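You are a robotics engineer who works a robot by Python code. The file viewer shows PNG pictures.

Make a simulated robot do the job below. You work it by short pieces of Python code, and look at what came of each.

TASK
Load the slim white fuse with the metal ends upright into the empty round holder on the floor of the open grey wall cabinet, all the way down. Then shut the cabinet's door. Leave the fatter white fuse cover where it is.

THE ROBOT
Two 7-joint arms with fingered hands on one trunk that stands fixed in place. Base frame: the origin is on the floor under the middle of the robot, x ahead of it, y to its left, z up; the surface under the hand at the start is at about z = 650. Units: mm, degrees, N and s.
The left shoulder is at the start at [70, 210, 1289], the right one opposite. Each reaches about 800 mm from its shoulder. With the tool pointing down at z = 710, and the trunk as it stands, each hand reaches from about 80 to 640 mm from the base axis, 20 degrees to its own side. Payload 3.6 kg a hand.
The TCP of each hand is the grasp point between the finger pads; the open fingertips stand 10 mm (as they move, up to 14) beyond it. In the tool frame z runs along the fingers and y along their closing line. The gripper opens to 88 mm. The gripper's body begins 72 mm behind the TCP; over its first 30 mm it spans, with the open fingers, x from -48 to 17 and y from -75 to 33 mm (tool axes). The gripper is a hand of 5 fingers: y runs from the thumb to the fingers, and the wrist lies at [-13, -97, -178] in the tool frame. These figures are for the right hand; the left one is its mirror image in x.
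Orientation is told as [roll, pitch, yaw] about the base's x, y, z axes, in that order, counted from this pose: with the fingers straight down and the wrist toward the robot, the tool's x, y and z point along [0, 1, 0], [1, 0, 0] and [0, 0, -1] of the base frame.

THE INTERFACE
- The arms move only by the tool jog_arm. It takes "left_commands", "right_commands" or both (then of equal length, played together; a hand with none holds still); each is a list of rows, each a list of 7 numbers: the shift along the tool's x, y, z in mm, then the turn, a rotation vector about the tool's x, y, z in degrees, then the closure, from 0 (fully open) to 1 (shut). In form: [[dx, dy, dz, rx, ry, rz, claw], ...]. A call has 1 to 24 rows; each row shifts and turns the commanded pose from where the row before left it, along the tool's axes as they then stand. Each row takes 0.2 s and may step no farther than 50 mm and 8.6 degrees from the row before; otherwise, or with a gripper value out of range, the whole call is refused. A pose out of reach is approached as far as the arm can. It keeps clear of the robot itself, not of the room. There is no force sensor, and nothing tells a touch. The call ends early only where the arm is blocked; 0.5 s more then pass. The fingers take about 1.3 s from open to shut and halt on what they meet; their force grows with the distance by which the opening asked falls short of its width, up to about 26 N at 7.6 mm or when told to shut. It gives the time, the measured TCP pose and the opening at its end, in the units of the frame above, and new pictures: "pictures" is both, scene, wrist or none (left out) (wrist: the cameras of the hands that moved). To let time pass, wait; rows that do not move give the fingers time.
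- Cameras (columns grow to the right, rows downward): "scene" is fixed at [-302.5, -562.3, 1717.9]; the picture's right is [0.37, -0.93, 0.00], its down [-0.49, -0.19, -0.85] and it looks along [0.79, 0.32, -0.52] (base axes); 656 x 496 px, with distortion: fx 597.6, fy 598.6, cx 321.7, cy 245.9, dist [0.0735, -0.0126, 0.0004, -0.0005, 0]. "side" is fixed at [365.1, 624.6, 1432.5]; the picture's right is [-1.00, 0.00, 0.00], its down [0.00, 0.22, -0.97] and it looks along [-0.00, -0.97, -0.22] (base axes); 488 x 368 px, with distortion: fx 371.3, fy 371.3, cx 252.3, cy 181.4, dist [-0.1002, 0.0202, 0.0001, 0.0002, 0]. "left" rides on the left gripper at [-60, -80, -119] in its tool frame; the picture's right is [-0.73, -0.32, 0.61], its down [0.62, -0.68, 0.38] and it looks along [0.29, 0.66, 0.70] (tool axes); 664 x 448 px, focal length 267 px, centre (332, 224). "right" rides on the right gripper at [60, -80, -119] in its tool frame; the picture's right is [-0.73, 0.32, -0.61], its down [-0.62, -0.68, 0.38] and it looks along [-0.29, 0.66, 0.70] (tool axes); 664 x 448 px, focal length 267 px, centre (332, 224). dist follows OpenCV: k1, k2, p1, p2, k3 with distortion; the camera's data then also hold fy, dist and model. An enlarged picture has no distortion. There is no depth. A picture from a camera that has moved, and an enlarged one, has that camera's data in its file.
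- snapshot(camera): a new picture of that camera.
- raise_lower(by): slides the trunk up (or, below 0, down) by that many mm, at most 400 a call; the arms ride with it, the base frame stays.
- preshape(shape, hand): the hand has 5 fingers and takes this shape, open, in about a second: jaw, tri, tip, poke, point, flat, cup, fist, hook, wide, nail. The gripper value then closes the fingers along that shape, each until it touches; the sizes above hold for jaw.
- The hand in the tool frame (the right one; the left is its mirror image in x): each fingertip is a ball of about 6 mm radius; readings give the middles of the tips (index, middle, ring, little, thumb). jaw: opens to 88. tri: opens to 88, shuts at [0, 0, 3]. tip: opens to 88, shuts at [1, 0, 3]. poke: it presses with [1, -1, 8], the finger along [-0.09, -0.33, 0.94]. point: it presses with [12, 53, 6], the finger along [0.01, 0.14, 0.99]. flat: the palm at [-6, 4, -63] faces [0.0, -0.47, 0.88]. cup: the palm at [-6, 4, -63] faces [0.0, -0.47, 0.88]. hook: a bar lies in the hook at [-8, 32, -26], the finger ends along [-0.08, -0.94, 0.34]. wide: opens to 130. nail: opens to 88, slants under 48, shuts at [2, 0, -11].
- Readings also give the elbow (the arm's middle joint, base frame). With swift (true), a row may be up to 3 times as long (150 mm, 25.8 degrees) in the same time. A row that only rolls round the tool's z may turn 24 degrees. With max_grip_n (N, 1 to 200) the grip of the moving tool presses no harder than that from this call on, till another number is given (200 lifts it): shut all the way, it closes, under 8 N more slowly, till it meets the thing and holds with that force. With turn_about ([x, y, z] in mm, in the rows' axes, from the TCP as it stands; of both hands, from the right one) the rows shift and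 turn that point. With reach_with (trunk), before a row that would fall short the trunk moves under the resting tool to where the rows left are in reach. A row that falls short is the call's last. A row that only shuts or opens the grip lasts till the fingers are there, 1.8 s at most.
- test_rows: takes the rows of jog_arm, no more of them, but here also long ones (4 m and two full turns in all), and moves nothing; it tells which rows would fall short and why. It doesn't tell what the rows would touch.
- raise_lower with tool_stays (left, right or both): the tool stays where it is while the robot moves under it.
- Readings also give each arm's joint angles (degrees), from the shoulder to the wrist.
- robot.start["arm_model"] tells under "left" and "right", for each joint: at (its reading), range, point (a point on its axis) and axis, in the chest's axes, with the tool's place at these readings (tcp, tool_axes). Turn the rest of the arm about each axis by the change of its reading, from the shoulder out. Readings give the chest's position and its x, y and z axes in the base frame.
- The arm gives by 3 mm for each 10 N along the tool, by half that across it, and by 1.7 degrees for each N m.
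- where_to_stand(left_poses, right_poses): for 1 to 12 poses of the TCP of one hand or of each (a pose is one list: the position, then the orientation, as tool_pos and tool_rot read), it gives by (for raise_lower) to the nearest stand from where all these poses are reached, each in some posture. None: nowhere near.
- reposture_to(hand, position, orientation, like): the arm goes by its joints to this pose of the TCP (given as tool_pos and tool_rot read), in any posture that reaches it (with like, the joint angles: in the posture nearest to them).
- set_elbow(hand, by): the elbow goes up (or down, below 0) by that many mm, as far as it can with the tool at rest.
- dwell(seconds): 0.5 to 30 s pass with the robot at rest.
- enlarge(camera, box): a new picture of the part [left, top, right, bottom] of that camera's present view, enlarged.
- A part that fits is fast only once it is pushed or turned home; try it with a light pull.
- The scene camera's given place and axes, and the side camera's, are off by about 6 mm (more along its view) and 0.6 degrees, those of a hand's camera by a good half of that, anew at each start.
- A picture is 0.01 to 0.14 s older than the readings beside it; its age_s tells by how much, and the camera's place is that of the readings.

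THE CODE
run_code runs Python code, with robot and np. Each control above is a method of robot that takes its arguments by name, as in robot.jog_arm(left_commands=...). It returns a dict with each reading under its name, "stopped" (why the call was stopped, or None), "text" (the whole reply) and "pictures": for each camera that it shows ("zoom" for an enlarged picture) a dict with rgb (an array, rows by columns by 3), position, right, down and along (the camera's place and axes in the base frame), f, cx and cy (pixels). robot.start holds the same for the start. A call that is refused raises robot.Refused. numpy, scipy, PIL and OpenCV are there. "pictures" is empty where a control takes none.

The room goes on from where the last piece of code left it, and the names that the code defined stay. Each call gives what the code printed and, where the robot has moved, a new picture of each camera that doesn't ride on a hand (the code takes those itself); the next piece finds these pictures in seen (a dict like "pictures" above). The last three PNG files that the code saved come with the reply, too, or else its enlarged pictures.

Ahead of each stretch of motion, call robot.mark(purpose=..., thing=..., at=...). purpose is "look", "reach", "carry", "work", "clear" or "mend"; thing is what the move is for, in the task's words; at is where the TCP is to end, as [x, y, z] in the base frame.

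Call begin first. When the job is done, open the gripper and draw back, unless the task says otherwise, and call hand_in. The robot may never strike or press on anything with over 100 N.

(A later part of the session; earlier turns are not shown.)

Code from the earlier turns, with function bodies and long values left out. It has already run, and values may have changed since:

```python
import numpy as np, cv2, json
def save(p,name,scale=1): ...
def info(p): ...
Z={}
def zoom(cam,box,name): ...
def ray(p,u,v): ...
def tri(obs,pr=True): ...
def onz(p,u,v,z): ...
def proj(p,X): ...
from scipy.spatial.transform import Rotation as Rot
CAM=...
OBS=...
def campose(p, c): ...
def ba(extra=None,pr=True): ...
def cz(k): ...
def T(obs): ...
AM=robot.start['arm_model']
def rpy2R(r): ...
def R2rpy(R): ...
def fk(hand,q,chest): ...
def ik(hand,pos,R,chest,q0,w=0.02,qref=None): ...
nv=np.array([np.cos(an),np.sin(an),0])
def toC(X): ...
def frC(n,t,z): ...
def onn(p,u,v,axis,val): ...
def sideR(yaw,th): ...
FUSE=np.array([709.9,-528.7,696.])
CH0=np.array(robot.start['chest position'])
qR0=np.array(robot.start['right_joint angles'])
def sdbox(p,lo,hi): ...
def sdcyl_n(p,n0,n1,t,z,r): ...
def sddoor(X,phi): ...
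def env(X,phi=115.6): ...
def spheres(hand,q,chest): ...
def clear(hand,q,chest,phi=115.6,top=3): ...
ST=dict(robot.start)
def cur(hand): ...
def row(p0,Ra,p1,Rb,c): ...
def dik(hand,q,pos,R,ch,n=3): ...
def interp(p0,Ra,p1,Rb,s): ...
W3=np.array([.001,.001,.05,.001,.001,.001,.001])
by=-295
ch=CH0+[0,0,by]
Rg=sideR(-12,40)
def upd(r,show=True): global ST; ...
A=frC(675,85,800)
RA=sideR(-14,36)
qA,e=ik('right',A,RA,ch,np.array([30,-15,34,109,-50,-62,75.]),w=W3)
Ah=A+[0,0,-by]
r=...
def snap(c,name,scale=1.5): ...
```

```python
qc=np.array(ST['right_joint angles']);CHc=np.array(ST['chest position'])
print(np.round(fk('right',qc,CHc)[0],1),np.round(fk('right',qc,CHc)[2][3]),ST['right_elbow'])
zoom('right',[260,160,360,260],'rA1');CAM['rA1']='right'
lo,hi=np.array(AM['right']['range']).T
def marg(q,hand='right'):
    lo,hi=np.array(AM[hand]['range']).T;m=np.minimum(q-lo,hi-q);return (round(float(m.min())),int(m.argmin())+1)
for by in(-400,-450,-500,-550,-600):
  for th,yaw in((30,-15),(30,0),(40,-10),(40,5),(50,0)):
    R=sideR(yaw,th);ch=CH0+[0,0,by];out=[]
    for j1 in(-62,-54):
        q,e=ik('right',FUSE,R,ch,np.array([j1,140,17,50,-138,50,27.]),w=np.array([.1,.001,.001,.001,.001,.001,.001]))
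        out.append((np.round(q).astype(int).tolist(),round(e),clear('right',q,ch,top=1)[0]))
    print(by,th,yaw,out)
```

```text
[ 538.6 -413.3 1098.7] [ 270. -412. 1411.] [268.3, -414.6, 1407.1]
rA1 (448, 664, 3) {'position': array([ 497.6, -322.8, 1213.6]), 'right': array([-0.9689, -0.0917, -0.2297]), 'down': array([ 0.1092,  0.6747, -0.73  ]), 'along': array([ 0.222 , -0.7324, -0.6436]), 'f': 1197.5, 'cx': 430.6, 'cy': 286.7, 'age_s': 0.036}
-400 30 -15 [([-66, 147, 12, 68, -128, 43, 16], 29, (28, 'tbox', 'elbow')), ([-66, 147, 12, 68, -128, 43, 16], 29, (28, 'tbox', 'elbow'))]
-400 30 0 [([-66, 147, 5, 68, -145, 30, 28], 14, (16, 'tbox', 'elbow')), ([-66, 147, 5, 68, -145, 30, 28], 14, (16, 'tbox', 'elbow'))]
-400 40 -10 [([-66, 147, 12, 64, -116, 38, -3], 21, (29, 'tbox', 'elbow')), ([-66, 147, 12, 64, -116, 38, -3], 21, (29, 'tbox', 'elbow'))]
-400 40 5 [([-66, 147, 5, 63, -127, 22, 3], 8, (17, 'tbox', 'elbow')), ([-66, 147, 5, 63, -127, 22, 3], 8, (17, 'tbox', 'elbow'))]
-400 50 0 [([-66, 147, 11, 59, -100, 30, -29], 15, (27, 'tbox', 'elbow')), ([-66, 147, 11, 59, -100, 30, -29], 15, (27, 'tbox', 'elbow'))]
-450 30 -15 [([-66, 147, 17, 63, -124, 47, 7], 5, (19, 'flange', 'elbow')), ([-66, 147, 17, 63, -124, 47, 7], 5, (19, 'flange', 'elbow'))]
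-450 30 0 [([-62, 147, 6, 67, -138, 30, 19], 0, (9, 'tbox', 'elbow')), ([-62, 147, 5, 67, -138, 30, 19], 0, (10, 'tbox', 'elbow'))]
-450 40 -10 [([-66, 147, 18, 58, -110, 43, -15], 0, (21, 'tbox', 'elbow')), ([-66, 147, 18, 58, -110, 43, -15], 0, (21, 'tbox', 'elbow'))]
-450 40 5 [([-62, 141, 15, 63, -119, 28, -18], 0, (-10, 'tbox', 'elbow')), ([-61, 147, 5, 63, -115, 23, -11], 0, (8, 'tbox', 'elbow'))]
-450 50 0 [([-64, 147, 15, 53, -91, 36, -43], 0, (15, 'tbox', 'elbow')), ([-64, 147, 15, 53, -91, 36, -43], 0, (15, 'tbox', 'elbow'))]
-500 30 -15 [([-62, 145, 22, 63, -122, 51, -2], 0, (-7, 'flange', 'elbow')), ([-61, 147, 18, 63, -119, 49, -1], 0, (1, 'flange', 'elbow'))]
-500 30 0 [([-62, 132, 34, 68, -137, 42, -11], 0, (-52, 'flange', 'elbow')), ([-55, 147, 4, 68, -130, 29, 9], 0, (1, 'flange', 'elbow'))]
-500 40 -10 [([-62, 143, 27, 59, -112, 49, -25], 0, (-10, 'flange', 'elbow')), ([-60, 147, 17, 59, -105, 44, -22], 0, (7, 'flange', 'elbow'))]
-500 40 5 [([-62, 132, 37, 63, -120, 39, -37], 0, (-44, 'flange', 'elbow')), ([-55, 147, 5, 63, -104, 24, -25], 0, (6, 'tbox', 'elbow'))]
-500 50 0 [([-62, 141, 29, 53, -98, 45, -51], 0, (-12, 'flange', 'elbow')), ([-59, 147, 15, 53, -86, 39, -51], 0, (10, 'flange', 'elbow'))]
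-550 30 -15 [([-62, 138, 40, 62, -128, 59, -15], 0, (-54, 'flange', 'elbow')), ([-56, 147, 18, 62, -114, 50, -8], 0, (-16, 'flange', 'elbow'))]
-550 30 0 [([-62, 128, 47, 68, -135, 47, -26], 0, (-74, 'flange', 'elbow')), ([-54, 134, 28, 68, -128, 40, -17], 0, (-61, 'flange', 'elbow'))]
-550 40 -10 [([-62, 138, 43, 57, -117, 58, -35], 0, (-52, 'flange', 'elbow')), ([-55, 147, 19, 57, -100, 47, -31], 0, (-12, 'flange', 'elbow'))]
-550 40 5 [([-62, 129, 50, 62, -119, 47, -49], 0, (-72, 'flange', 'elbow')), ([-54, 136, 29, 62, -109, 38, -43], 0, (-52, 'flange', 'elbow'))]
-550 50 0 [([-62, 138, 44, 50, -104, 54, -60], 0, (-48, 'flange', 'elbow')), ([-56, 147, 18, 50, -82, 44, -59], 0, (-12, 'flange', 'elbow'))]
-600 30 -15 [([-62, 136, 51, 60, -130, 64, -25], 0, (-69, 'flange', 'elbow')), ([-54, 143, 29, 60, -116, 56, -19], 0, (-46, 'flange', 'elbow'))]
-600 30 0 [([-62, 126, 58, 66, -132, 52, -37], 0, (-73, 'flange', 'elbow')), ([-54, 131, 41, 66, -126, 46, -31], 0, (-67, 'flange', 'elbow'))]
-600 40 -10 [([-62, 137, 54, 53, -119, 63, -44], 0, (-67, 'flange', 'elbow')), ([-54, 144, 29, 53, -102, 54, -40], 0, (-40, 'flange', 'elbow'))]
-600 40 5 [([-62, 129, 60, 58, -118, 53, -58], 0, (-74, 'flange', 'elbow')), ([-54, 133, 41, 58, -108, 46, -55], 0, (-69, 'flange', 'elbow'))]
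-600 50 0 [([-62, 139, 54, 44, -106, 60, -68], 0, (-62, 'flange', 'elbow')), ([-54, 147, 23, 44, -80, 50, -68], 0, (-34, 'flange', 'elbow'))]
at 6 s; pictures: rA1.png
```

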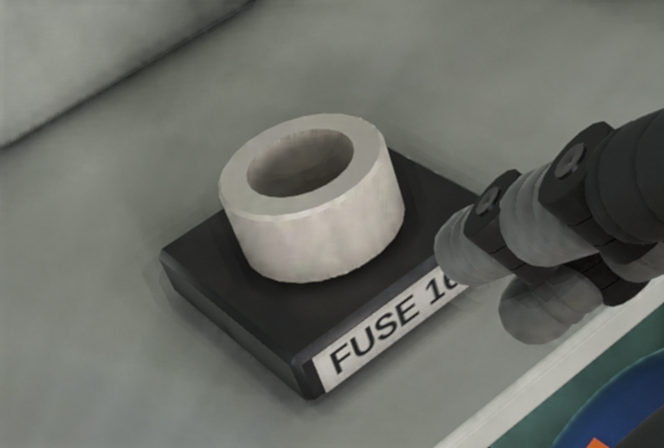

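```python
def pathinfo(hand,qa,qb,ch,phi=115.6,N=25,verbose=False):
    S=np.linspace(0,1,N);ps=np.array([fk(hand,qa+(qb-qa)*s,ch)[0] for s in S])
    d=ps[-1]-ps[0];L=max(np.linalg.norm(d),1e-6);d/=L
    tt=np.clip((ps-ps[0])@d,0,L);dev=np.linalg.norm(ps-ps[0]-tt[:,None]*d,axis=1).max()
    sink=min(ps[0][2],ps[-1][2])-ps[:,2].min()
    cl=min(clear(hand,qa+(qb-qa)*s,ch,phi,top=1)[0] for s in S)
    tc=min((round(float(v.min())-60),k) for k,v in env(ps,phi).items())
    if verbose:
        for s,p in list(zip(S,ps))[::3]: print('    ',round(s,2),np.round(toC(p)),'elbow',np.round(fk(hand,qa+(qb-qa)*s,ch)[2][3]))
    return dict(dev=round(dev),sink=round(sink),cl=cl,tip=tc)
print('actual',pathinfo('right',qR0,qc,CH0,verbose=True))
print('wished',pathinfo('right',qR0,qA,CH0,verbose=True))
for An,At,Az,ya,tha in((690,85,1095,-14,30),(650,20,1100,-14,20),(600,-20,1100,-14,20),(560,-60,1100,-20,20),(690,40,1080,-14,30),(600,0,1050,-14,25)):
    for j3 in(10,25):
        q1,e=ik('right',frC(An,At,Az),sideR(ya,tha),CH0,np.array([25,-5,j3,109,-50,-62,75.]),w=W3)
        q2,e2=ik('right',frC(An,At,Az),sideR(ya,tha),CH0,q1*[1,1,1,1,1,-1,1]+[0,0,0,0,180,0,-180],w=W3)
        print((An,At,Az,ya,tha),np.round(q1),round(e),pathinfo('right',qc,q1,CH0))
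        print('          flip',np.round(q2),round(e2),pathinfo('right',qc,q2,CH0))
```

```text
0.0 [ 564. -108. 1400.] elbow [ -24. -470. 1427.]
     0.12 [ 675. -109. 1426.] elbow [   2. -464. 1452.]
     0.25 [ 733.  -56. 1479.] elbow [  35. -457. 1471.]
     0.38 [ 728.   56. 1481.] elbow [  72. -451. 1484.]
     0.5 [ 680.  157. 1394.] elbow [ 113. -444. 1488.]
     0.62 [ 628.  180. 1256.] elbow [ 155. -437. 1483.]
     0.75 [ 614.  130. 1140.] elbow [ 196. -429. 1468.]
     0.88 [ 643.   79. 1092.] elbow [ 235. -422. 1444.]
     1.0 [ 674.   85. 1099.] elbow [ 269. -414. 1412.]
actual {'dev': 241, 'sink': 10, 'cl': (23, 'top', 'hand'), 'tip': (-28, 'door')}
     0.0 [ 564. -108. 1400.] elbow [ -24. -470. 1427.]
     0.12 [ 624.  -57. 1365.] elbow [  40. -507. 1367.]
     0.25 [ 670.    2. 1343.] elbow [ 105. -517. 1297.]
     0.38 [ 702.   55. 1331.] elbow [ 163. -497. 1223.]
     0.5 [ 725.   91. 1319.] elbow [ 209. -450. 1154.]
     0.62 [ 741.  105. 1295.] elbow [ 240. -380. 1096.]
     0.75 [ 744.  103. 1247.] elbow [ 254. -294. 1057.]
     0.88 [ 725.   93. 1176.] elbow [ 250. -199. 1040.]
     1.0 [ 675.   85. 1095.] elbow [ 231. -106. 1049.]
wished {'dev': 167, 'sink': 0, 'cl': (83, 'door', 'cam'), 'tip': (12, 'lwall')}
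(690, 85, 1095, -14, 30) [ 15.   8.  10. 114. -37. -78. 106.] 0 {'dev': 160, 'sink': 26, 'cl': (84, 'door', 'cam'), 'tip': (27, 'door')}
          flip [ 15.   8.  10. 114. 143.  78. -74.] 0 {'dev': 329, 'sink': 67, 'cl': (84, 'door', 'cam'), 'tip': (28, 'panel')}
(690, 85, 1095, -14, 30) [ 22. -12.  25. 114. -45. -63.  88.] 0 {'dev': 198, 'sink': 11, 'cl': (84, 'door', 'cam'), 'tip': (37, 'door')}
          flip [ 22. -12.  25. 114. 135.  63. -92.] 0 {'dev': 345, 'sink': 57, 'cl': (69, 'knobs', 'hand'), 'tip': (2, 'knobs')}
(650, 20, 1100, -14, 20) [ -4.  21.  10. 128. -32. -76. 124.] 0 {'dev': 120, 'sink': 59, 'cl': (84, 'door', 'cam'), 'tip': (30, 'door')}
          flip [ -4.  21.  10. 128. 148.  76. -56.] 0 {'dev': 325, 'sink': 87, 'cl': (84, 'door', 'cam'), 'tip': (47, 'floor')}
(650, 20, 1100, -14, 20) [  4.  -7.  25. 128. -35. -58.  97.] 0 {'dev': 149, 'sink': 41, 'cl': (84, 'door', 'cam'), 'tip': (39, 'door')}
          flip [  4.  -7.  25. 128. 145.  58. -83.] 0 {'dev': 318, 'sink': 79, 'cl': (84, 'door', 'cam'), 'tip': (27, 'knobs')}
(600, -20, 1100, -14, 20) [-20.  29.  11. 140. -30. -81. 135.] 0 {'dev': 151, 'sink': 81, 'cl': (84, 'door', 'cam'), 'tip': (38, 'door')}
          flip [-20.  29.  11. 140. 150.  81. -45.] 0 {'dev': 325, 'sink': 96, 'cl': (84, 'door', 'cam'), 'tip': (48, 'floor')}
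(600, -20, 1100, -14, 20) [ -8.  -6.  25. 140. -31. -61. 100.] 0 {'dev': 140, 'sink': 63, 'cl': (84, 'door', 'cam'), 'tip': (44, 'floor')}
          flip [ -8.  -6.  25. 140. 149.  61. -80.] 0 {'dev': 309, 'sink': 91, 'cl': (84, 'door', 'cam'), 'tip': (48, 'floor')}
(560, -60, 1100, -20, 20) [-27.  22.  12. 144. -41. -81. 137.] 14 {'dev': 161, 'sink': 85, 'cl': (84, 'door', 'cam'), 'tip': (44, 'floor')}
          flip [-22.   4.  18. 144. 138.  68. -58.] 14 {'dev': 308, 'sink': 98, 'cl': (84, 'door', 'cam'), 'tip': (47, 'floor')}
(560, -60, 1100, -20, 20) [-22.   4.  18. 144. -42. -69. 122.] 14 {'dev': 143, 'sink': 78, 'cl': (84, 'door', 'cam'), 'tip': (43, 'floor')}
          flip [-17.  -8.  24. 144. 140.  59. -69.] 14 {'dev': 301, 'sink': 95, 'cl': (84, 'door', 'cam'), 'tip': (48, 'floor')}
(690, 40, 1080, -14, 30) [  7.  19.  10. 118. -28. -79. 113.] 0 {'dev': 146, 'sink': 20, 'cl': (82, 'door', 'hand'), 'tip': (24, 'door')}
          flip [  7.  19.  10. 118. 152.  79. -67.] 0 {'dev': 331, 'sink': 55, 'cl': (69, 'knobs', 'hand'), 'tip': (20, 'panel')}
(690, 40, 1080, -14, 30) [ 14.  -4.  25. 118. -36. -66.  91.] 0 {'dev': 191, 'sink': 5, 'cl': (75, 'panel', 'hand'), 'tip': (26, 'floor')}
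          flip [ 14.  -4.  25. 118. 144.  66. -89.] 0 {'dev': 350, 'sink': 47, 'cl': (54, 'knobs', 'hand'), 'tip': (-11, 'knobs')}
(600, 0, 1050, -14, 25) [-16.  15.  10. 133. -36. -73. 125.] 0 {'dev': 114, 'sink': 32, 'cl': (84, 'door', 'cam'), 'tip': (42, 'floor')}
          flip [-16.  15.  10. 133. 144.  74. -55.] 0 {'dev': 317, 'sink': 51, 'cl': (84, 'door', 'cam'), 'tip': (46, 'floor')}
(600, 0, 1050, -14, 25) [ -7. -13.  25. 133. -36. -55.  97.] 0 {'dev': 114, 'sink': 14, 'cl': (84, 'door', 'cam'), 'tip': (42, 'floor')}
          flip [ -7. -13.  25. 133. 145.  55. -83.] 0 {'dev': 308, 'sink': 44, 'cl': (84, 'door', 'cam'), 'tip': (46, 'floor')}
at 6 s; pictures: none, as the robot has not moved
```

```python
a=Z['side0']['rgb'].astype(float);b=seen['side']['rgb'].astype(float)
print('door edge diff',np.abs(a-b)[230:315,150:190].mean(),'ref',np.abs(a-b)[100:180,10:90].mean())
_env=env
def env(X,phi=115.6):
    d=_env(X,phi);p=toC(X);d['holder']=sdbox(p,[783,-20,1014],[853,50,1053]);return d
_sph=spheres
def spheres(hand,q,chest):
    S=_sph(hand,q,chest);p,R,J=fk(hand,q,chest);m=1 if hand=='right' else -1
    for x,r in(([0,50,2],14),([-3,48,-35],22),([0,-50,0],10),([0,-45,-45],15),([-28,0,-45],22)): S.append((p+R@(np.array(x)*[m,1,1]),r,'finger'))
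    return S
by=-275;ch=CH0+[0,0,by];Rg=sideR(-14,40)
res=[]
for An in(630,660,690):
 for At,Az in((75,1090),(95,1070)):
  for ya,tha in((-14,20),(-2,20),(-5,30)):
    q1,e=ik('right',frC(An,At,Az),sideR(ya,tha),CH0,np.array([15,2,15,115,-40,-62,90.]),w=np.array([.001,.05,.001,.001,.001,.001,.001]))
    pi=pathinfo('right',qc,q1,CH0,N=15)
    tr=min(clear('right',q1,CH0+[0,0,b],top=1)[0] for b in np.linspace(by,0,6))
    print((An,At,Az,ya,tha),np.round(q1),round(e),'elb',np.round(fk('right',q1,CH0)[2][3]),pi['dev'],pi['sink'],pi['cl'],tr)
```

```text
door edge diff 1.827843137254902 ref 1.7758333333333334
(630, 75, 1090, -14, 20) [  2.   2.   8. 125. -46. -69. 116.] 0 elb [ 110. -226.  985.] 98 49 (53, 'door', 'finger') (15, 'flange', 'hand')
(630, 75, 1090, -2, 20) [ -2.   2.  15. 129. -28. -59. 103.] 0 elb [  91. -229.  984.] 104 52 (57, 'door', 'finger') (8, 'flange', 'hand')
(630, 75, 1090, -5, 30) [  5.   2.  14. 129. -30. -74.  95.] 0 elb [ 124. -229.  988.] 137 41 (47, 'door', 'finger') (16, 'flange', 'hand')
(630, 95, 1070, -14, 20) [  2.   2.   5. 121. -50. -68. 121.] 0 elb [ 111. -224.  985.] 69 31 (53, 'door', 'finger') (27, 'flange', 'hand')
(630, 95, 1070, -2, 20) [ -2.   2.  12. 125. -33. -57. 108.] 0 elb [  91. -228.  984.] 78 35 (57, 'door', 'finger') (20, 'flange', 'hand')
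(630, 95, 1070, -5, 30) [  4.   2.  10. 125. -34. -72. 100.] 0 elb [ 121. -227.  987.] 104 25 (49, 'door', 'finger') (25, 'flange', 'hand')
(660, 75, 1090, -14, 20) [  6.   2.  12. 120. -44. -65. 114.] 0 elb [ 132. -228.  989.] 109 37 (50, 'door', 'finger') (21, 'flange', 'hand')
(660, 75, 1090, -2, 20) [  3.   2.  19. 123. -25. -57.  99.] 0 elb [ 116. -231.  987.] 117 40 (54, 'door', 'finger') (14, 'flange', 'hand')
(660, 75, 1090, -5, 30) [  9.   2.  17. 123. -28. -71.  93.] 0 elb [ 147. -230.  993.] 154 29 (45, 'door', 'finger') (23, 'motor', 'hand')
(660, 95, 1070, -14, 20) [  6.   2.   8. 116. -48. -64. 119.] 0 elb [ 133. -226.  989.] 79 19 (53, 'door', 'finger') (31, 'flange', 'hand')
(660, 95, 1070, -2, 20) [  3.   2.  15. 119. -30. -55. 105.] 0 elb [ 115. -229.  986.] 84 23 (56, 'door', 'finger') (24, 'flange', 'hand')
(660, 95, 1070, -5, 30) [  8.   2.  14. 119. -32. -69.  98.] 0 elb [ 144. -229.  992.] 121 14 (47, 'door', 'finger') (33, 'motor', 'hand')
(690, 75, 1090, -14, 20) [ 10.   2.  15. 115. -42. -62. 112.] 0 elb [ 154. -229.  995.] 127 25 (49, 'door', 'finger') (22, 'floor', 'finger')
(690, 75, 1090, -2, 20) [  8.   2.  22. 118. -23. -55.  95.] 0 elb [ 141. -233.  991.] 138 27 (52, 'door', 'finger') (15, 'floor', 'finger')
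(690, 75, 1090, -5, 30) [ 14.   2.  20. 117. -27. -68.  90.] 0 elb [ 170. -232.  999.] 176 20 (45, 'door', 'finger') (17, 'floor', 'finger')
(690, 95, 1070, -14, 20) [ 10.   2.  12. 110. -46. -61. 117.] 0 elb [ 155. -228.  995.] 100 7 (48, 'floor', 'finger') (17, 'floor', 'finger')
(690, 95, 1070, -2, 20) [  8.   2.  18. 114. -28. -52. 101.] 0 elb [ 139. -231.  991.] 107 10 (44, 'floor', 'finger') (9, 'floor', 'finger')
(690, 95, 1070, -5, 30) [ 13.   2.  17. 114. -30. -65.  95.] 0 elb [ 166. -230.  998.] 145 1 (44, 'floor', 'finger') (11, 'floor', 'finger')
at 6 s; pictures: none, as the robot has not moved
```

```python
A2=frC(665,100,1068);RA2=sideR(-5,22)
q1,e=ik('right',A2,RA2,CH0,np.array([15,6,15,115,-40,-62,90.]),w=np.array([.001,.05,.001,.001,.001,.001,.001]))
pi=pathinfo('right',qc,q1,CH0,verbose=True);print(np.round(q1),e,pi,min(clear('right',q1,CH0+[0,0,b],top=1)[0] for b in np.linspace(by,0,8)))
assert pi['cl'][0]>35 and pi['dev']<150 and pi['sink']<40
robot.mark(purpose='mend',thing='slim white fuse (elbow down to reach past the motor)',at=[float(v) for v in A2])
r=upd(robot.reposture_to(hand='right',position=[float(v) for v in A2],orientation=[float(v) for v in R2rpy(RA2)],like=[float(v) for v in q1]))
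snap('right','rB0');
```

```text
0.0 [ 674.   85. 1099.] elbow [ 269. -414. 1412.]
     0.12 [ 661.   50. 1061.] elbow [ 206. -470. 1387.]
     0.25 [ 637.   64. 1049.] elbow [ 144. -506. 1340.]
     0.38 [ 625.   97. 1076.] elbow [  93. -517. 1273.]
     0.5 [ 636.  113. 1129.] elbow [  61. -504. 1196.]
     0.62 [ 662.   96. 1173.] elbow [  50. -466. 1120.]
     0.75 [ 687.   64. 1176.] elbow [  60. -408. 1054.]
     0.88 [ 694.   54. 1131.] elbow [  88. -333. 1008.]
     1.0 [ 665.  100. 1068.] elbow [ 124. -248.  990.]
[  5.   6.  11. 117. -34. -61. 111.] 1.0697166896414689e-05 {'dev': 83, 'sink': 19, 'cl': (50, 'door', 'finger'), 'tip': (38, 'floor')} (33, 'flange', 'hand')
t 9.4 stopped None chest [2.7, -2.3, 1289.0]
  right [542.7, -396.3, 1068.4] [ 664.3  101.2 1068.4] [67.8, 0.0, -94.9] w 86.1 q [4.2, 35.2, -9.0, 117.8, -26.9, -77.3, 138.7] elbowC [ 354. -191. 1037.]
  left [410.0, -31.7, 1447.1] [ 313.3  266.4 1447.1] [0.1, 0.2, 0.0] w 87.9 q [159.2, 11.1, -109.3, 87.5, -57.5, 80.9, -111.8] elbowC [ -36.  303. 1574.]
at 9 s; pictures: scene, side, rB0.png
```

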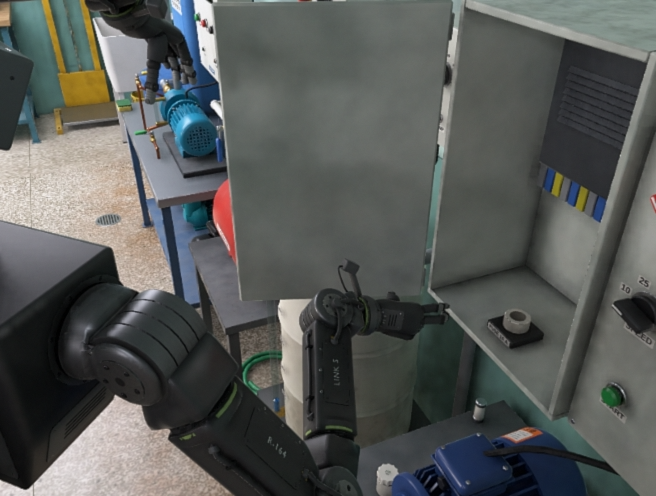

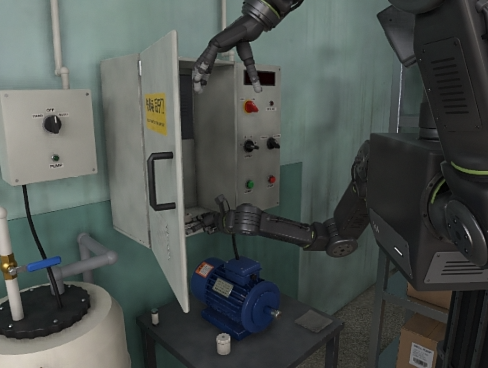

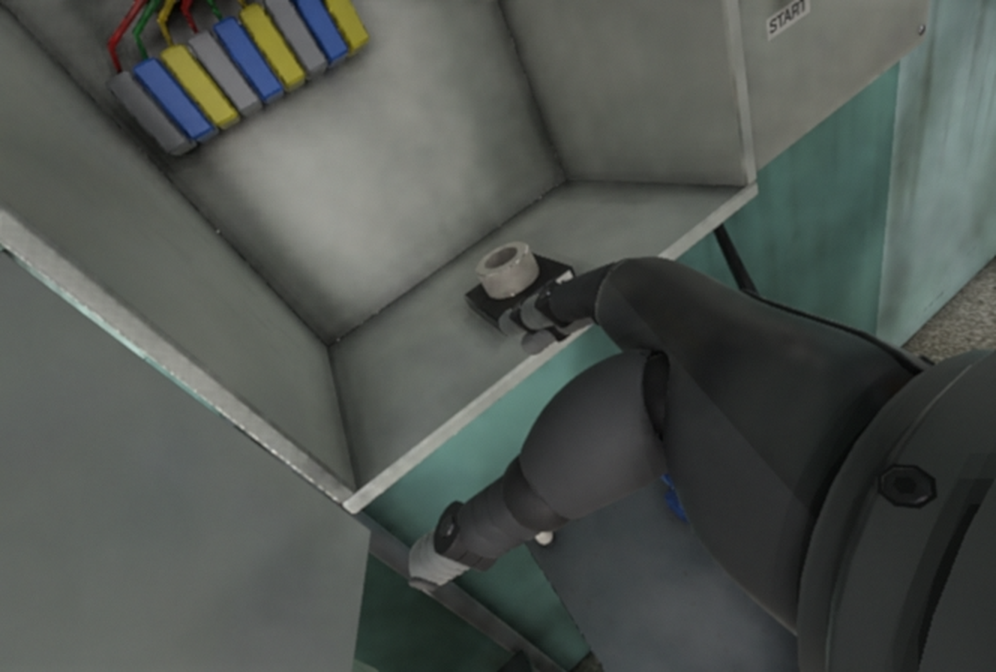

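```python
zoom('right',[290,135,390,215],'rB1');CAM['rB1']='right'
qc=np.array(ST['right_joint angles'])
for th in(30,40,50):
  for yaw in(-28,-20,-12,-4):
    R=sideR(yaw,th);ok=None
    for by in range(-220,-480,-10):
        ch=CH0+[0,0,by];w=FUSE+R@np.array([-13,-97,-178.])
        if np.linalg.norm(w-(ch+[68.5,-208,0]))>600: continue
        q,e=ik('right',FUSE,R,ch,np.array([55,20,0,40,-30,-50,110.]),w=W3)
        if e<.5 and q[3]>26: ok=by;break
    if ok is None: print(th,yaw,None);continue
    out=[]
    for j3 in(-30,-10,10,25):
        q,e=ik('right',FUSE,R,ch,np.array([55,20,j3,30,-30,-50,110.]),w=W3)
        out.append((j3,[c for c in clear('right',q,ch) if c[1]!='table'][0]))
    print(th,yaw,by,np.round(q),out)
```

```text
rB1 (448, 664, 3) {'position': array([ 460.9, -309.7, 1167.6]), 'right': array([-0.8606, -0.2493, -0.4441]), 'down': array([ 0.1788,  0.6686, -0.7218]), 'along': array([ 0.4768, -0.7006, -0.5308]), 'f': 1496.9, 'cx': 287.2, 'cy': 498.4, 'age_s': 0.045}
30 -28 -330 [ 59.  10.  25.  27. -80. -51. 147.] [(-30, (7, 'flange', 'elbow')), (-10, (19, 'flange', 'elbow')), (10, (34, 'flange', 'elbow')), (25, (47, 'flange', 'elbow'))]
30 -20 -290 [ 53.  11.  25.  29. -77. -40. 145.] [(-30, (-7, 'flange', 'elbow')), (-10, (5, 'flange', 'elbow')), (10, (21, 'flange', 'elbow')), (25, (35, 'flange', 'elbow'))]
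30 -12 -260 [ 50.  13.  25.  27. -74. -30. 143.] [(-30, (-13, 'flange', 'elbow')), (-10, (-3, 'flange', 'elbow')), (10, (11, 'flange', 'elbow')), (25, (23, 'flange', 'elbow'))]
30 -4 -250 [ 47.  15.  25.  30. -62. -22. 130.] [(-30, (-27, 'flange', 'elbow')), (-10, (-16, 'flange', 'elbow')), (10, (-2, 'flange', 'elbow')), (25, (9, 'flange', 'fore'))]
40 -28 -360 [ 64.  11.  25.  27. -70. -58. 131.] [(-30, (9, 'flange', 'elbow')), (-10, (20, 'flange', 'elbow')), (10, (36, 'flange', 'elbow')), (25, (48, 'flange', 'elbow'))]
40 -20 -310 [ 58.  12.  25.  30. -65. -49. 126.] [(-30, (-3, 'flange', 'elbow')), (-10, (8, 'flange', 'elbow')), (10, (24, 'flange', 'elbow')), (25, (38, 'flange', 'elbow'))]
40 -12 -270 [ 54.  14.  25.  27. -61. -38. 123.] [(-30, (-7, 'flange', 'elbow')), (-10, (2, 'flange', 'elbow')), (10, (15, 'flange', 'elbow')), (25, (28, 'flange', 'elbow'))]
40 -4 -250 [ 51.  16.  25.  27. -53. -30. 114.] [(-30, (-15, 'flange', 'elbow')), (-10, (-8, 'flange', 'elbow')), (10, (5, 'flange', 'elbow')), (25, (16, 'flange', 'elbow'))]
50 -28 None
50 -20 -360 [ 66.  13.  25.  27. -60. -59. 112.] [(-30, (4, 'flange', 'elbow')), (-10, (13, 'flange', 'elbow')), (10, (28, 'flange', 'elbow')), (25, (41, 'flange', 'elbow'))]
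50 -12 -310 [ 60.  14.  25.  29. -54. -50. 107.] [(-30, (-2, 'flange', 'elbow')), (-10, (5, 'flange', 'elbow')), (10, (20, 'flange', 'elbow')), (25, (33, 'flange', 'elbow'))]
50 -4 -280 [ 57.  15.  25.  29. -46. -42.  98.] [(-30, (-9, 'flange', 'elbow')), (-10, (-4, 'flange', 'elbow')), (10, (9, 'flange', 'elbow')), (25, (22, 'flange', 'elbow'))]
at 9 s; pictures: rB1.png
```

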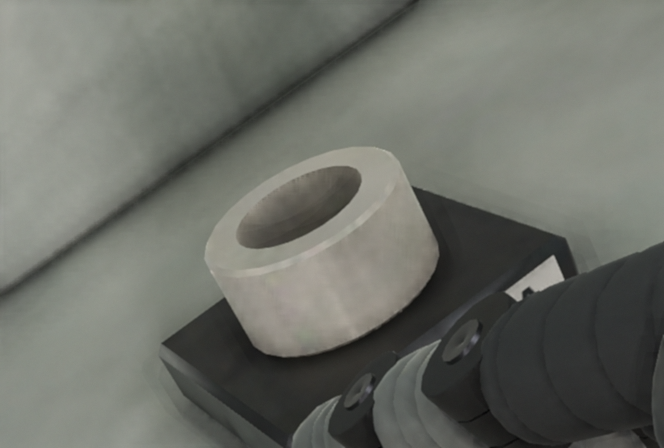

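```python
OBS['holder']+= [('rA1',301,163),('rB1',300,207)]
OBS['lab_lt']+= [('rA1',312,358)]
C,P=ba(lambda P,C:[(P['tcorner'][2]-650)/3],pr=False);print(C['right'].round(2),P['holder'].round(1),P['fuse_top'].round(1))
def env(X,phi=115.6):
    d=_env(X,phi);p=toC(X);d['holder']=sdbox(p,[783,-20,1014],[853,50,1053])
    d['flange']=sdcyl_n(p,563,593,-102,757,90);d['motor']=sdcyl_n(p,593,875,-102,757,88);return d
def sim(hand,q,ch,way,n=5,phi=115.6,pr=True):
    p,R,_=fk(hand,q,ch);out=[]
    for (p1,R1) in way:
        for s in np.linspace(0,1,n+1)[1:]:
            q,e=dik(hand,q,*interp(p,R,p1,R1,s),ch)
            c=[c for c in clear(hand,q,ch,phi,top=4) if not(c[1]=='table' and c[2]=='finger')][:2]
            if pr: print(np.round(toC(fk(hand,q,ch)[0])),np.round(q).astype(int),round(e),'elb',np.round(toC(fk(hand,q,ch)[2][3])),c)
        p,R=p1,R1
    return q
by=-295;ch=CH0+[0,0,by];Rg=sideR(-17,38)
print([clear('right',qc,CH0+[0,0,b],top=2) for b in np.linspace(0,by,5)])
B=frC(790,112,765);G=FUSE.copy()
for j3 in(-9,8):
    q,e=ik('right',*fk('right',qc,ch)[:2],ch,qc*[1,1,0,1,1,1,1]+[0,0,j3,0,0,0,0],w=W3)
    print('start',np.round(q),clear('right',q,ch))
    sim('right',q,ch,[(B,sideR(-15,34)),(G,Rg)],4)
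```

```text
[-2.38 -0.99  0.95 -0.01  0.39 -0.05] [ 594.4 -565.8 1047.6] [ 712.6 -527.5  706.4]
[[(60, 'floor', 'finger'), (67, 'door', 'finger')], [(37, 'floor', 'finger'), (67, 'door', 'finger')], [(78, 'tbox', 'hand'), (80, 'floor', 'finger')], [(57, 'shaft', 'elbow'), (62, 'motor', 'hand')], [(34, 'motor', 'hand'), (38, 'flange', 'hand')]]
start [  4.  35.  -9. 118. -27. -77. 139.] [(34, 'motor', 'hand'), (38, 'flange', 'hand'), (38, 'shaft', 'fore')]
[696. 103. 773.] [ 11  35 -10 111 -24 -78 136] 0 elb [ 373. -168.  751.] [(16, 'shaft', 'elbow'), (39, 'motor', 'hand')]
[727. 106. 771.] [ 17  34 -10 103 -22 -79 134] 0 elb [ 390. -145.  758.] [(-2, 'shaft', 'elbow'), (34, 'flange', 'fore')]
[759. 109. 768.] [ 24  33 -11  94 -21 -79 131] 0 elb [ 406. -122.  769.] [(-6, 'shaft', 'elbow'), (16, 'flange', 'fore')]
[790. 112. 765.] [ 31  31 -13  84 -21 -78 130] 0 elb [422. -96. 784.] [(-2, 'shaft', 'elbow'), (6, 'flange', 'fore')]
[812. 115. 748.] [ 35  30 -14  75 -21 -73 131] 0 elb [429. -81. 791.] [(0, 'flange', 'fore'), (3, 'shaft', 'elbow')]
[833. 119. 731.] [ 39  29 -15  64 -22 -68 132] 0 elb [436. -63. 802.] [(-6, 'flange', 'elbow'), (12, 'shaft', 'elbow')]
[855. 122. 713.] [ 45  27 -17  51 -24 -62 134] 0 elb [444. -41. 818.] [(-8, 'flange', 'elbow'), (19, 'motor', 'elbow')]
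[876. 125. 696.] [ 54  24 -19  32 -28 -53 138] 0 elb [454.  -7. 850.] [(6, 'flange', 'elbow'), (25, 'motor', 'elbow')]
start [  4.  10.   8. 118. -34. -64. 115.] [(34, 'motor', 'hand'), (38, 'flange', 'hand'), (39, 'cover', 'finger')]
[696. 103. 773.] [ 10  11   8 111 -33 -66 113] 0 elb [302. -86. 706.] [(32, 'table', 'elbow'), (39, 'motor', 'hand')]
[727. 106. 771.] [ 17  12   9 103 -34 -68 112] 0 elb [328. -68. 718.] [(33, 'table', 'elbow'), (42, 'motor', 'finger')]
[759. 109. 768.] [ 23  13   9  94 -34 -69 112] 0 elb [353. -50. 733.] [(39, 'table', 'elbow'), (46, 'motor', 'finger')]
[790. 112. 765.] [ 30  14   8  84 -36 -69 113] 0 elb [378. -32. 754.] [(44, 'flange', 'fore'), (49, 'motor', 'finger')]
[812. 115. 748.] [ 34  15   8  75 -37 -65 115] 0 elb [390. -25. 766.] [(37, 'flange', 'fore'), (51, 'motor', 'finger')]
[833. 119. 731.] [ 38  16   7  64 -38 -61 119] 0 elb [405. -17. 782.] [(30, 'flange', 'elbow'), (48, 'cover', 'fore')]
[855. 122. 713.] [ 44  16   6  51 -41 -56 123] 0 elb [421.  -6. 804.] [(23, 'flange', 'elbow'), (45, 'cover', 'fore')]
[876. 125. 696.] [ 53  18   4  32 -46 -49 131] 0 elb [443.  10. 843.] [(24, 'flange', 'elbow'), (43, 'motor', 'elbow')]
at 9 s; pictures: none, as the robot has not moved
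```

```python
robot.mark(purpose='reach',thing='slim white fuse',at=[float(v) for v in FUSE])
r=upd(robot.set_elbow(hand='right',by=-60));print(r['text'][-300:])
qc=np.array(ST['right_joint angles'])
cl=[clear('right',qc,CH0+[0,0,b],top=2) for b in np.linspace(0,by,5)];print(cl)
```

```text
t 10.6 stopped None chest [3.3, -0.7, 1289.7]
  right [541.8, -397.2, 1066.9] [ 664.3   99.9 1066.9] [67.8, 0.0, -94.8] w 86.1 q [3.5, 13.9, 5.6, 117.9, -32.7, -66.0, 118.2] elbowC [ 284. -122.  996.]
  left [409.0, -31.7, 1448.3] [ 312.6  265.7 1448.3] [0.1, 0.2, 0.0] w 87.9 q [159.2, 11.1, -109.3, 87.6, -57.5, 80.8, -111.7] elbowC [ -38.  306. 1572.]
30.0, -6.4, -51.6], [-0.7, -50.7, 0.1]]
right_joint angles: [3.5, 13.9, 5.6, 117.9, -32.7, -66.0, 118.2]
right_elbow: [115.3, -287.1, 995.5]
trunk travel left (down, up): [-825.0, 115.0]
chest position: [3.3, -0.7, 1289.7]
chest axes: [[1.0, 0.0, -0.0019], [0.0, 1.0, 0.0006], [0.0019, -0.0006, 1.0]]
[[(61, 'floor', 'finger'), (67, 'door', 'finger')], [(36, 'floor', 'finger'), (67, 'door', 'finger')], [(78, 'tbox', 'hand'), (79, 'floor', 'finger')], [(62, 'motor', 'hand'), (67, 'flange', 'hand')], [(34, 'motor', 'hand'), (37, 'table', 'elbow')]]
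at 11 s; pictures: scene, side
```

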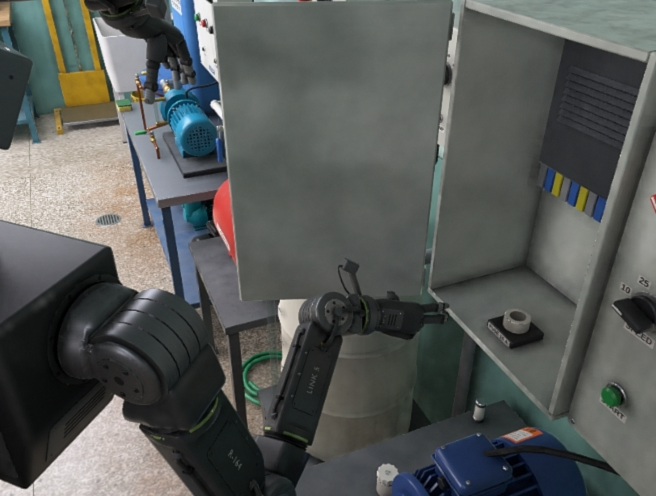

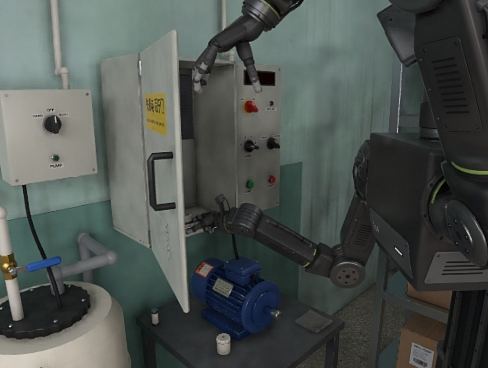

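```python
by=-290
r=upd(robot.raise_lower(by=by))
snap('right','rC0');
print(proj(cz('rC0'),P['fuse_top']))
u,v=proj(Z['rC0'],P['fuse_top']-[0,0,25]);zoom('right',[int(u-50),int(v-40),int(u+50),int(v+40)],'rC1');CAM['rC1']='right'
```

```text
t 14.7 stopped None chest [2.2, -0.6, 1002.6]
  right [540.8, -396.9, 778.6] [663.4  99.4 778.6] [68.0, 0.0, -95.1] w 86.1 q [3.3, 13.7, 5.5, 117.6, -33.1, -65.7, 118.6] elbowC [ 282. -120.  709.]
  left [410.1, -32.1, 1158.1] [ 313.6  266.2 1158.1] [0.1, 0.2, 0.0] w 87.9 q [159.1, 11.0, -109.3, 87.8, -57.6, 80.6, -111.5] elbowC [ -37.  304. 1288.]
[269.65766936 242.45734679]
rC1 (448, 664, 3) {'position': array([ 461.1, -309.1,  879.2]), 'right': array([-0.8596, -0.2497, -0.4459]), 'down': array([ 0.1805,  0.6682, -0.7219]), 'along': array([ 0.4782, -0.701 , -0.5293]), 'f': 1496.9, 'cx': 623.2, 'cy': 61.6, 'age_s': 0.029}
at 15 s; pictures: scene, side, rC0.png, rC1.png
```

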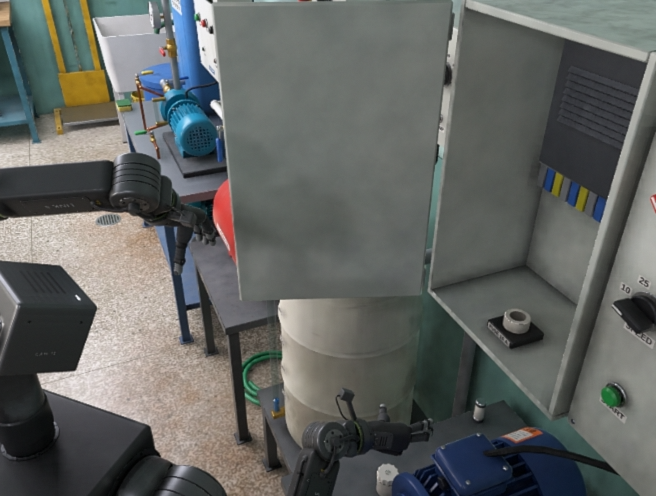

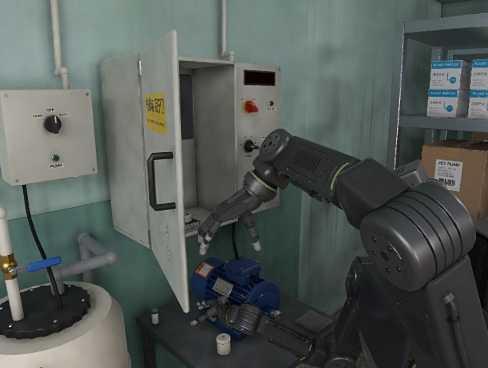

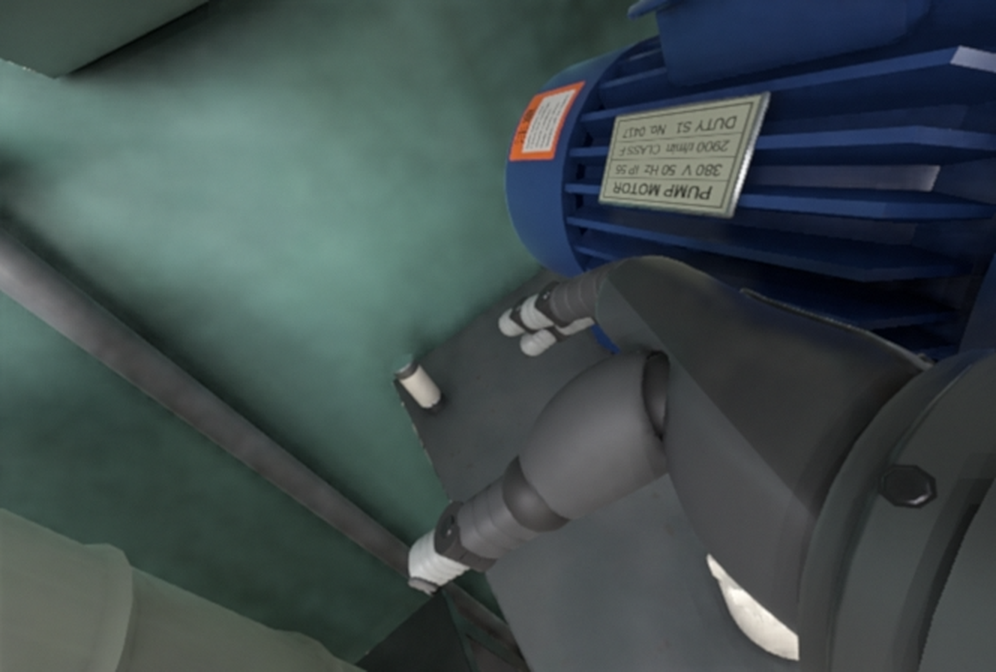

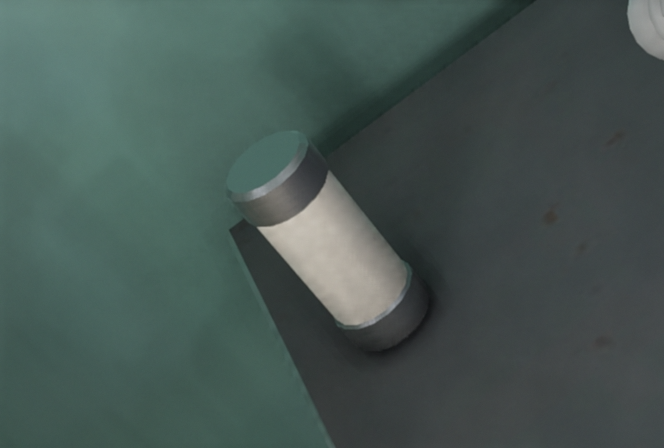

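```python
OBS['fuse_top']+=[('rC1',267,162)]
OBS['tcorner']+=[('rC1',230,231)]
C,P=ba(lambda P,C:[(P['tcorner'][2]-650)/4],pr=True)
def rows_to(hand,way,claw,step=35,rstep=6,start=None,c0=None):
    p,R=cur(hand) if start is None else start;rows=[]
    for k,(p1,R1) in enumerate(way):
        ang=np.degrees(np.linalg.norm(Rot.from_matrix(R.T@R1).as_rotvec()))
        st=step[k] if isinstance(step,(list,tuple)) else step
        n=int(max(1,np.ceil(np.linalg.norm(p1-p)/st),np.ceil(ang/rstep)));pa,Ra=p,R
        cl=claw[k] if isinstance(claw,(list,tuple)) else claw
        for s in np.linspace(0,1,n+1)[1:]:
            pb,Rb=interp(p,R,p1,R1,s);rows.append(row(pa,Ra,pb,Rb,cl));pa,Ra=pb,Rb
        p,R=p1,R1
    return rows
qc=np.array(ST['right_joint angles']);ch=np.array(ST['chest position'])
G=P['fuse_top']-[0,0,14];Rg=sideR(-16,38);B=frC(775,115,762);RB=sideR(-15,32)
sim('right',qc,ch,[(B,RB),(G,Rg)],3)
rows=rows_to('right',[(B,RB),(G,Rg)],0);print(robot.test_rows(right_commands=rows)['text'])
zoom('right',[255,190,400,400],'rC2');CAM['rC2']='right'
p,R=cur('right')
for f in ST['right_fingertips']: print(proj(cz('rC2'),p+R@np.array(f)).round(1),proj(Z['rC2'],p+R@np.array(f)).round(1))
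```

```text
scene [ 0.41  4.51 -4.21 -0.53 -0.63 -0.31]
side [-2.38  1.52  8.17  0.11 -0.27  0.08]
left [-1.39  1.03  0.59 -0.19 -0.24  0.19]
right [-3.41 -1.18  1.59  0.04  0.49 -0.06]
fuse_top [ 713.2 -527.2  708.6] sd [1.6 1.4 1.2] [(0.2, -0.2), (0.3, -0.5), (0.5, -0.6), (-0.3, 0.6), (0.4, -0.1)]
holder [ 594.5 -565.2 1048.5] sd [0.8 0.9 1.1] [(-0.3, 0.7), (-0.9, 1.5), (-4.8, -0.0), (-0.0, 0.9), (-0.6, -1.8)]
cover [ 461.4 -389.   701.5] sd [1.4 1.2 2. ] [(-0.5, 0.4), (-0.8, -0.4), (0.3, -0.9), (0.1, 0.2)]
tcorner [ 799.1 -572.6  648.3] sd [2.1 1.8 1.7] [(-0.7, -0.4), (0.5, -0.6), (0.8, -1.2), (-0.1, 1.0)]
b1 [ 403.4 -492.2  887.5] sd [1.1 0.9 1.8] [(0.2, -0.1), (-0.1, -0.4), (0.8, 0.2)]
b2 [ 454.8 -543.1  887.3] sd [1.2 1.  1.7] [(-0.2, -0.2), (0.4, 0.5), (-0.1, 0.3)]
b3 [ 404.  -594.1  886.7] sd [1.4 1.  2.2] [(0.1, -0.0), (-0.1, -0.0)]
b4 [ 352.9 -543.1  886.9] sd [1.1 1.  1.8] [(0.3, -0.3), (-0.3, 0.1), (0.4, 0.6)]
lab_rt [ 549.3 -561.3 1024.1] sd [0.9 0.8 1.2] [(0.7, -0.1), (-0.5, -0.5), (0.5, 0.2)]
lab_rb [ 548.9 -561.7 1013.3] sd [0.9 0.9 1.2] [(-0.4, 0.2), (1.0, -0.5), (0.9, 0.5)]
lab_lt [ 590.9 -519.  1024.7] sd [0.9 0.8 1.3] [(0.0, -0.7), (0.3, 0.5), (0.2, 0.4)]
doorb [503.7 -57.6 999.8] sd [1.6 1.7 1.9] [(-0.0, 0.5), (0.4, -0.3), (-0.6, 0.7), (0.6, -0.3)]
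doort [ 504.   -60.3 1546.7] sd [2.3 2.  1.6] [(-0.3, 0.2), (-0.1, 0.1), (-0.0, -0.1)]
fr [ 421.6 -644.8  999.8] sd [1.2 1.3 1.8] [(0.4, 1.2), (-0.3, -1.3), (-1.0, -1.3)]
bl [ 840.6 -560.4 1003.3] sd [14.9  2.6 10.5] [(0.1, -0.1), (-0.2, 0.0)]
shaft [ 286.1 -425.2  753.8] sd [1.5 1.8 3.2] [(-0.1, 0.1), (-0.3, -0.0)]
[700. 105. 775.] [ 11  14   6 109 -33 -68 118] 0 elb [313. -95. 718.] [(37, 'table', 'elbow'), (42, 'motor', 'hand')]
[737. 110. 768.] [ 18  15   5  98 -34 -69 117] 0 elb [341. -71. 732.] [(40, 'table', 'elbow'), (47, 'motor', 'finger')]
[775. 115. 762.] [ 27  15   5  86 -36 -69 118] 0 elb [369. -47. 753.] [(46, 'flange', 'fore'), (51, 'motor', 'finger')]
[809. 119. 740.] [ 32  17   4  73 -36 -64 121] 0 elb [390. -34. 771.] [(35, 'flange', 'fore'), (49, 'shaft', 'elbow')]
[843. 124. 717.] [ 40  18   3  56 -38 -57 125] 0 elb [414. -17. 800.] [(24, 'flange', 'elbow'), (45, 'cover', 'fore')]
[877. 128. 695.] [ 55  19  -1  25 -45 -46 135] 0 elb [448.  12. 862.] [(27, 'flange', 'elbow'), (45, 'motor', 'elbow')]
every row is in reach
right fingertips at the last pose, as now bent (base frame): [[707.0, -576.0, 698.0], [700.0, -575.0, 687.0], [669.0, -508.0, 706.0], [660.0, -505.0, 702.0], [730.0, -480.0, 693.0]]
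rC2 (448, 664, 3) {'position': array([ 461.1, -309.1,  879.2]), 'right': array([-0.8596, -0.2497, -0.4459]), 'down': array([ 0.1805,  0.6682, -0.7219]), 'along': array([ 0.4782, -0.701 , -0.5293]), 'f': 570.2, 'cx': 341.6, 'cy': 72.5, 'age_s': 0.029}
[370.9  50.2] [365.   46.3]
[400.8  76.5] [395.   72.4]
[535.9 208.5] [523.2 201.1]
[586.4 229.2] [572.9 221.5]
[267.1 384.3] [257.1 373.8]
at 15 s; pictures: scene, side, rC2.png
```

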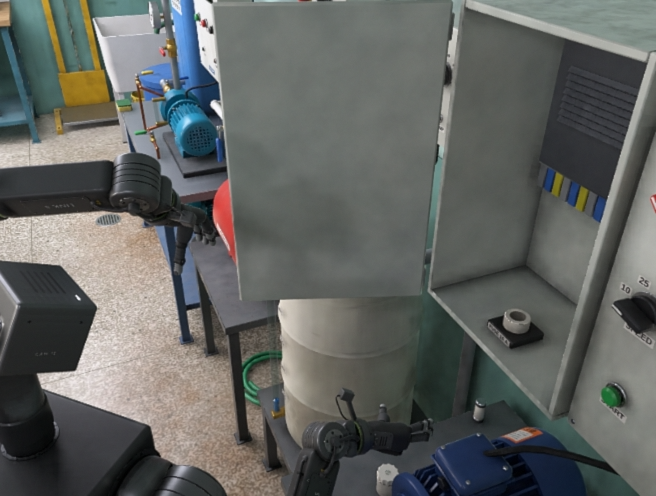

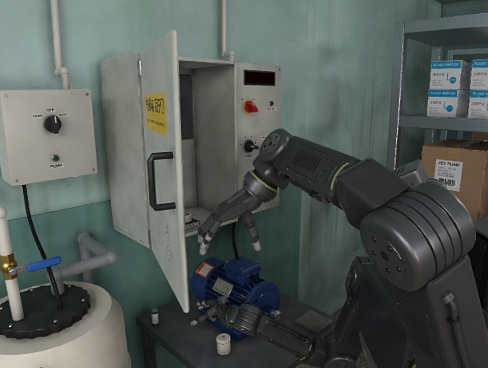

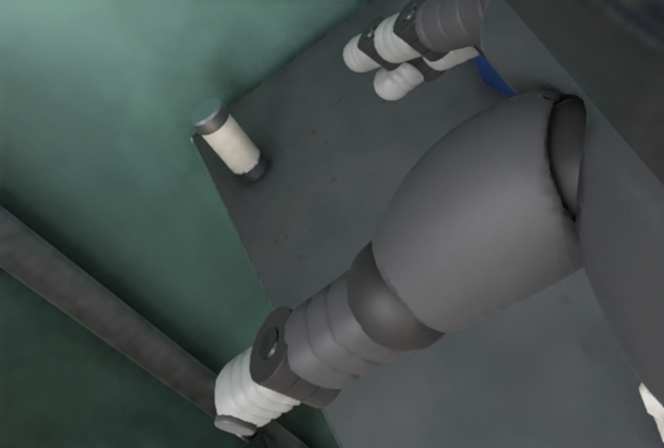

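```python
def go(hand,way,claw,step=35,rstep=6,**kw):
    rows=rows_to(hand,way,claw,step,rstep)
    return upd(robot.jog_arm(**{hand+'_commands':rows},**kw))
r=go('right',[(B,RB)],0.35,step=30)
qc=np.array(ST['right_joint angles']);ch=np.array(ST['chest position']);print(clear('right',qc,ch))
sim('right',qc,ch,[(G,Rg)],3)
def zat(cam,X,name,h=40):
    p=robot.snapshot(camera=cam)['pictures'][cam];u,v=proj(campose(p,C[cam]),X)
    H,Wd=p['rgb'].shape[:2];w=h*Wd/H
    u=np.clip(u,w,Wd-w);v=np.clip(v,h,H-h)
    CAM[name]=cam;return zoom(cam,[int(u-w),int(v-h),int(u+w),int(v+h)],name)
zat('right',P['fuse_top']-[0,0,25],'rD1',50);print(proj(cz('rD1'),P['fuse_top']))
```

```text
t 16.0 stopped None chest [2.6, -2.5, 997.6]
  right [630.6, -463.2, 761.7] [773.8 115.7 761.7] [58.1, 0.0, -104.9] w 59.1 q [26.6, 14.9, 5.4, 87.4, -35.8, -69.5, 117.0] elbowC [367. -47. 751.]
  left [409.9, -32.3, 1157.9] [ 313.6  265.9 1157.9] [0.1, 0.2, 0.0] w 87.9 q [159.2, 11.0, -109.2, 87.3, -57.5, 81.0, -111.8] elbowC [ -36.  306. 1283.]
[(46, 'flange', 'fore'), (47, 'table', 'elbow'), (52, 'motor', 'finger')]
[809. 120. 741.] [ 32  16   5  74 -36 -64 120] 0 elb [390. -33. 766.] [(35, 'flange', 'fore'), (49, 'shaft', 'elbow')]
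[843. 124. 718.] [ 40  17   4  57 -38 -58 123] 0 elb [414. -17. 793.] [(23, 'flange', 'elbow'), (43, 'cover', 'fore')]
[878. 128. 695.] [ 54  18   0  29 -44 -47 133] 0 elb [446.  10. 850.] [(23, 'flange', 'elbow'), (42, 'motor', 'elbow')]
rD1 (448, 664, 3) {'position': array([ 584. , -369.6,  875.7]), 'right': array([-0.9512, -0.0832, -0.297 ]), 'down': array([ 0.1706,  0.66  , -0.7316]), 'along': array([ 0.2569, -0.7466, -0.6137]), 'f': 1197.5, 'cx': 565.0, 'cy': -40.3, 'age_s': 0.054}
[284.09129157 157.55981561]
at 16 s; pictures: scene, side, rD1.png
```

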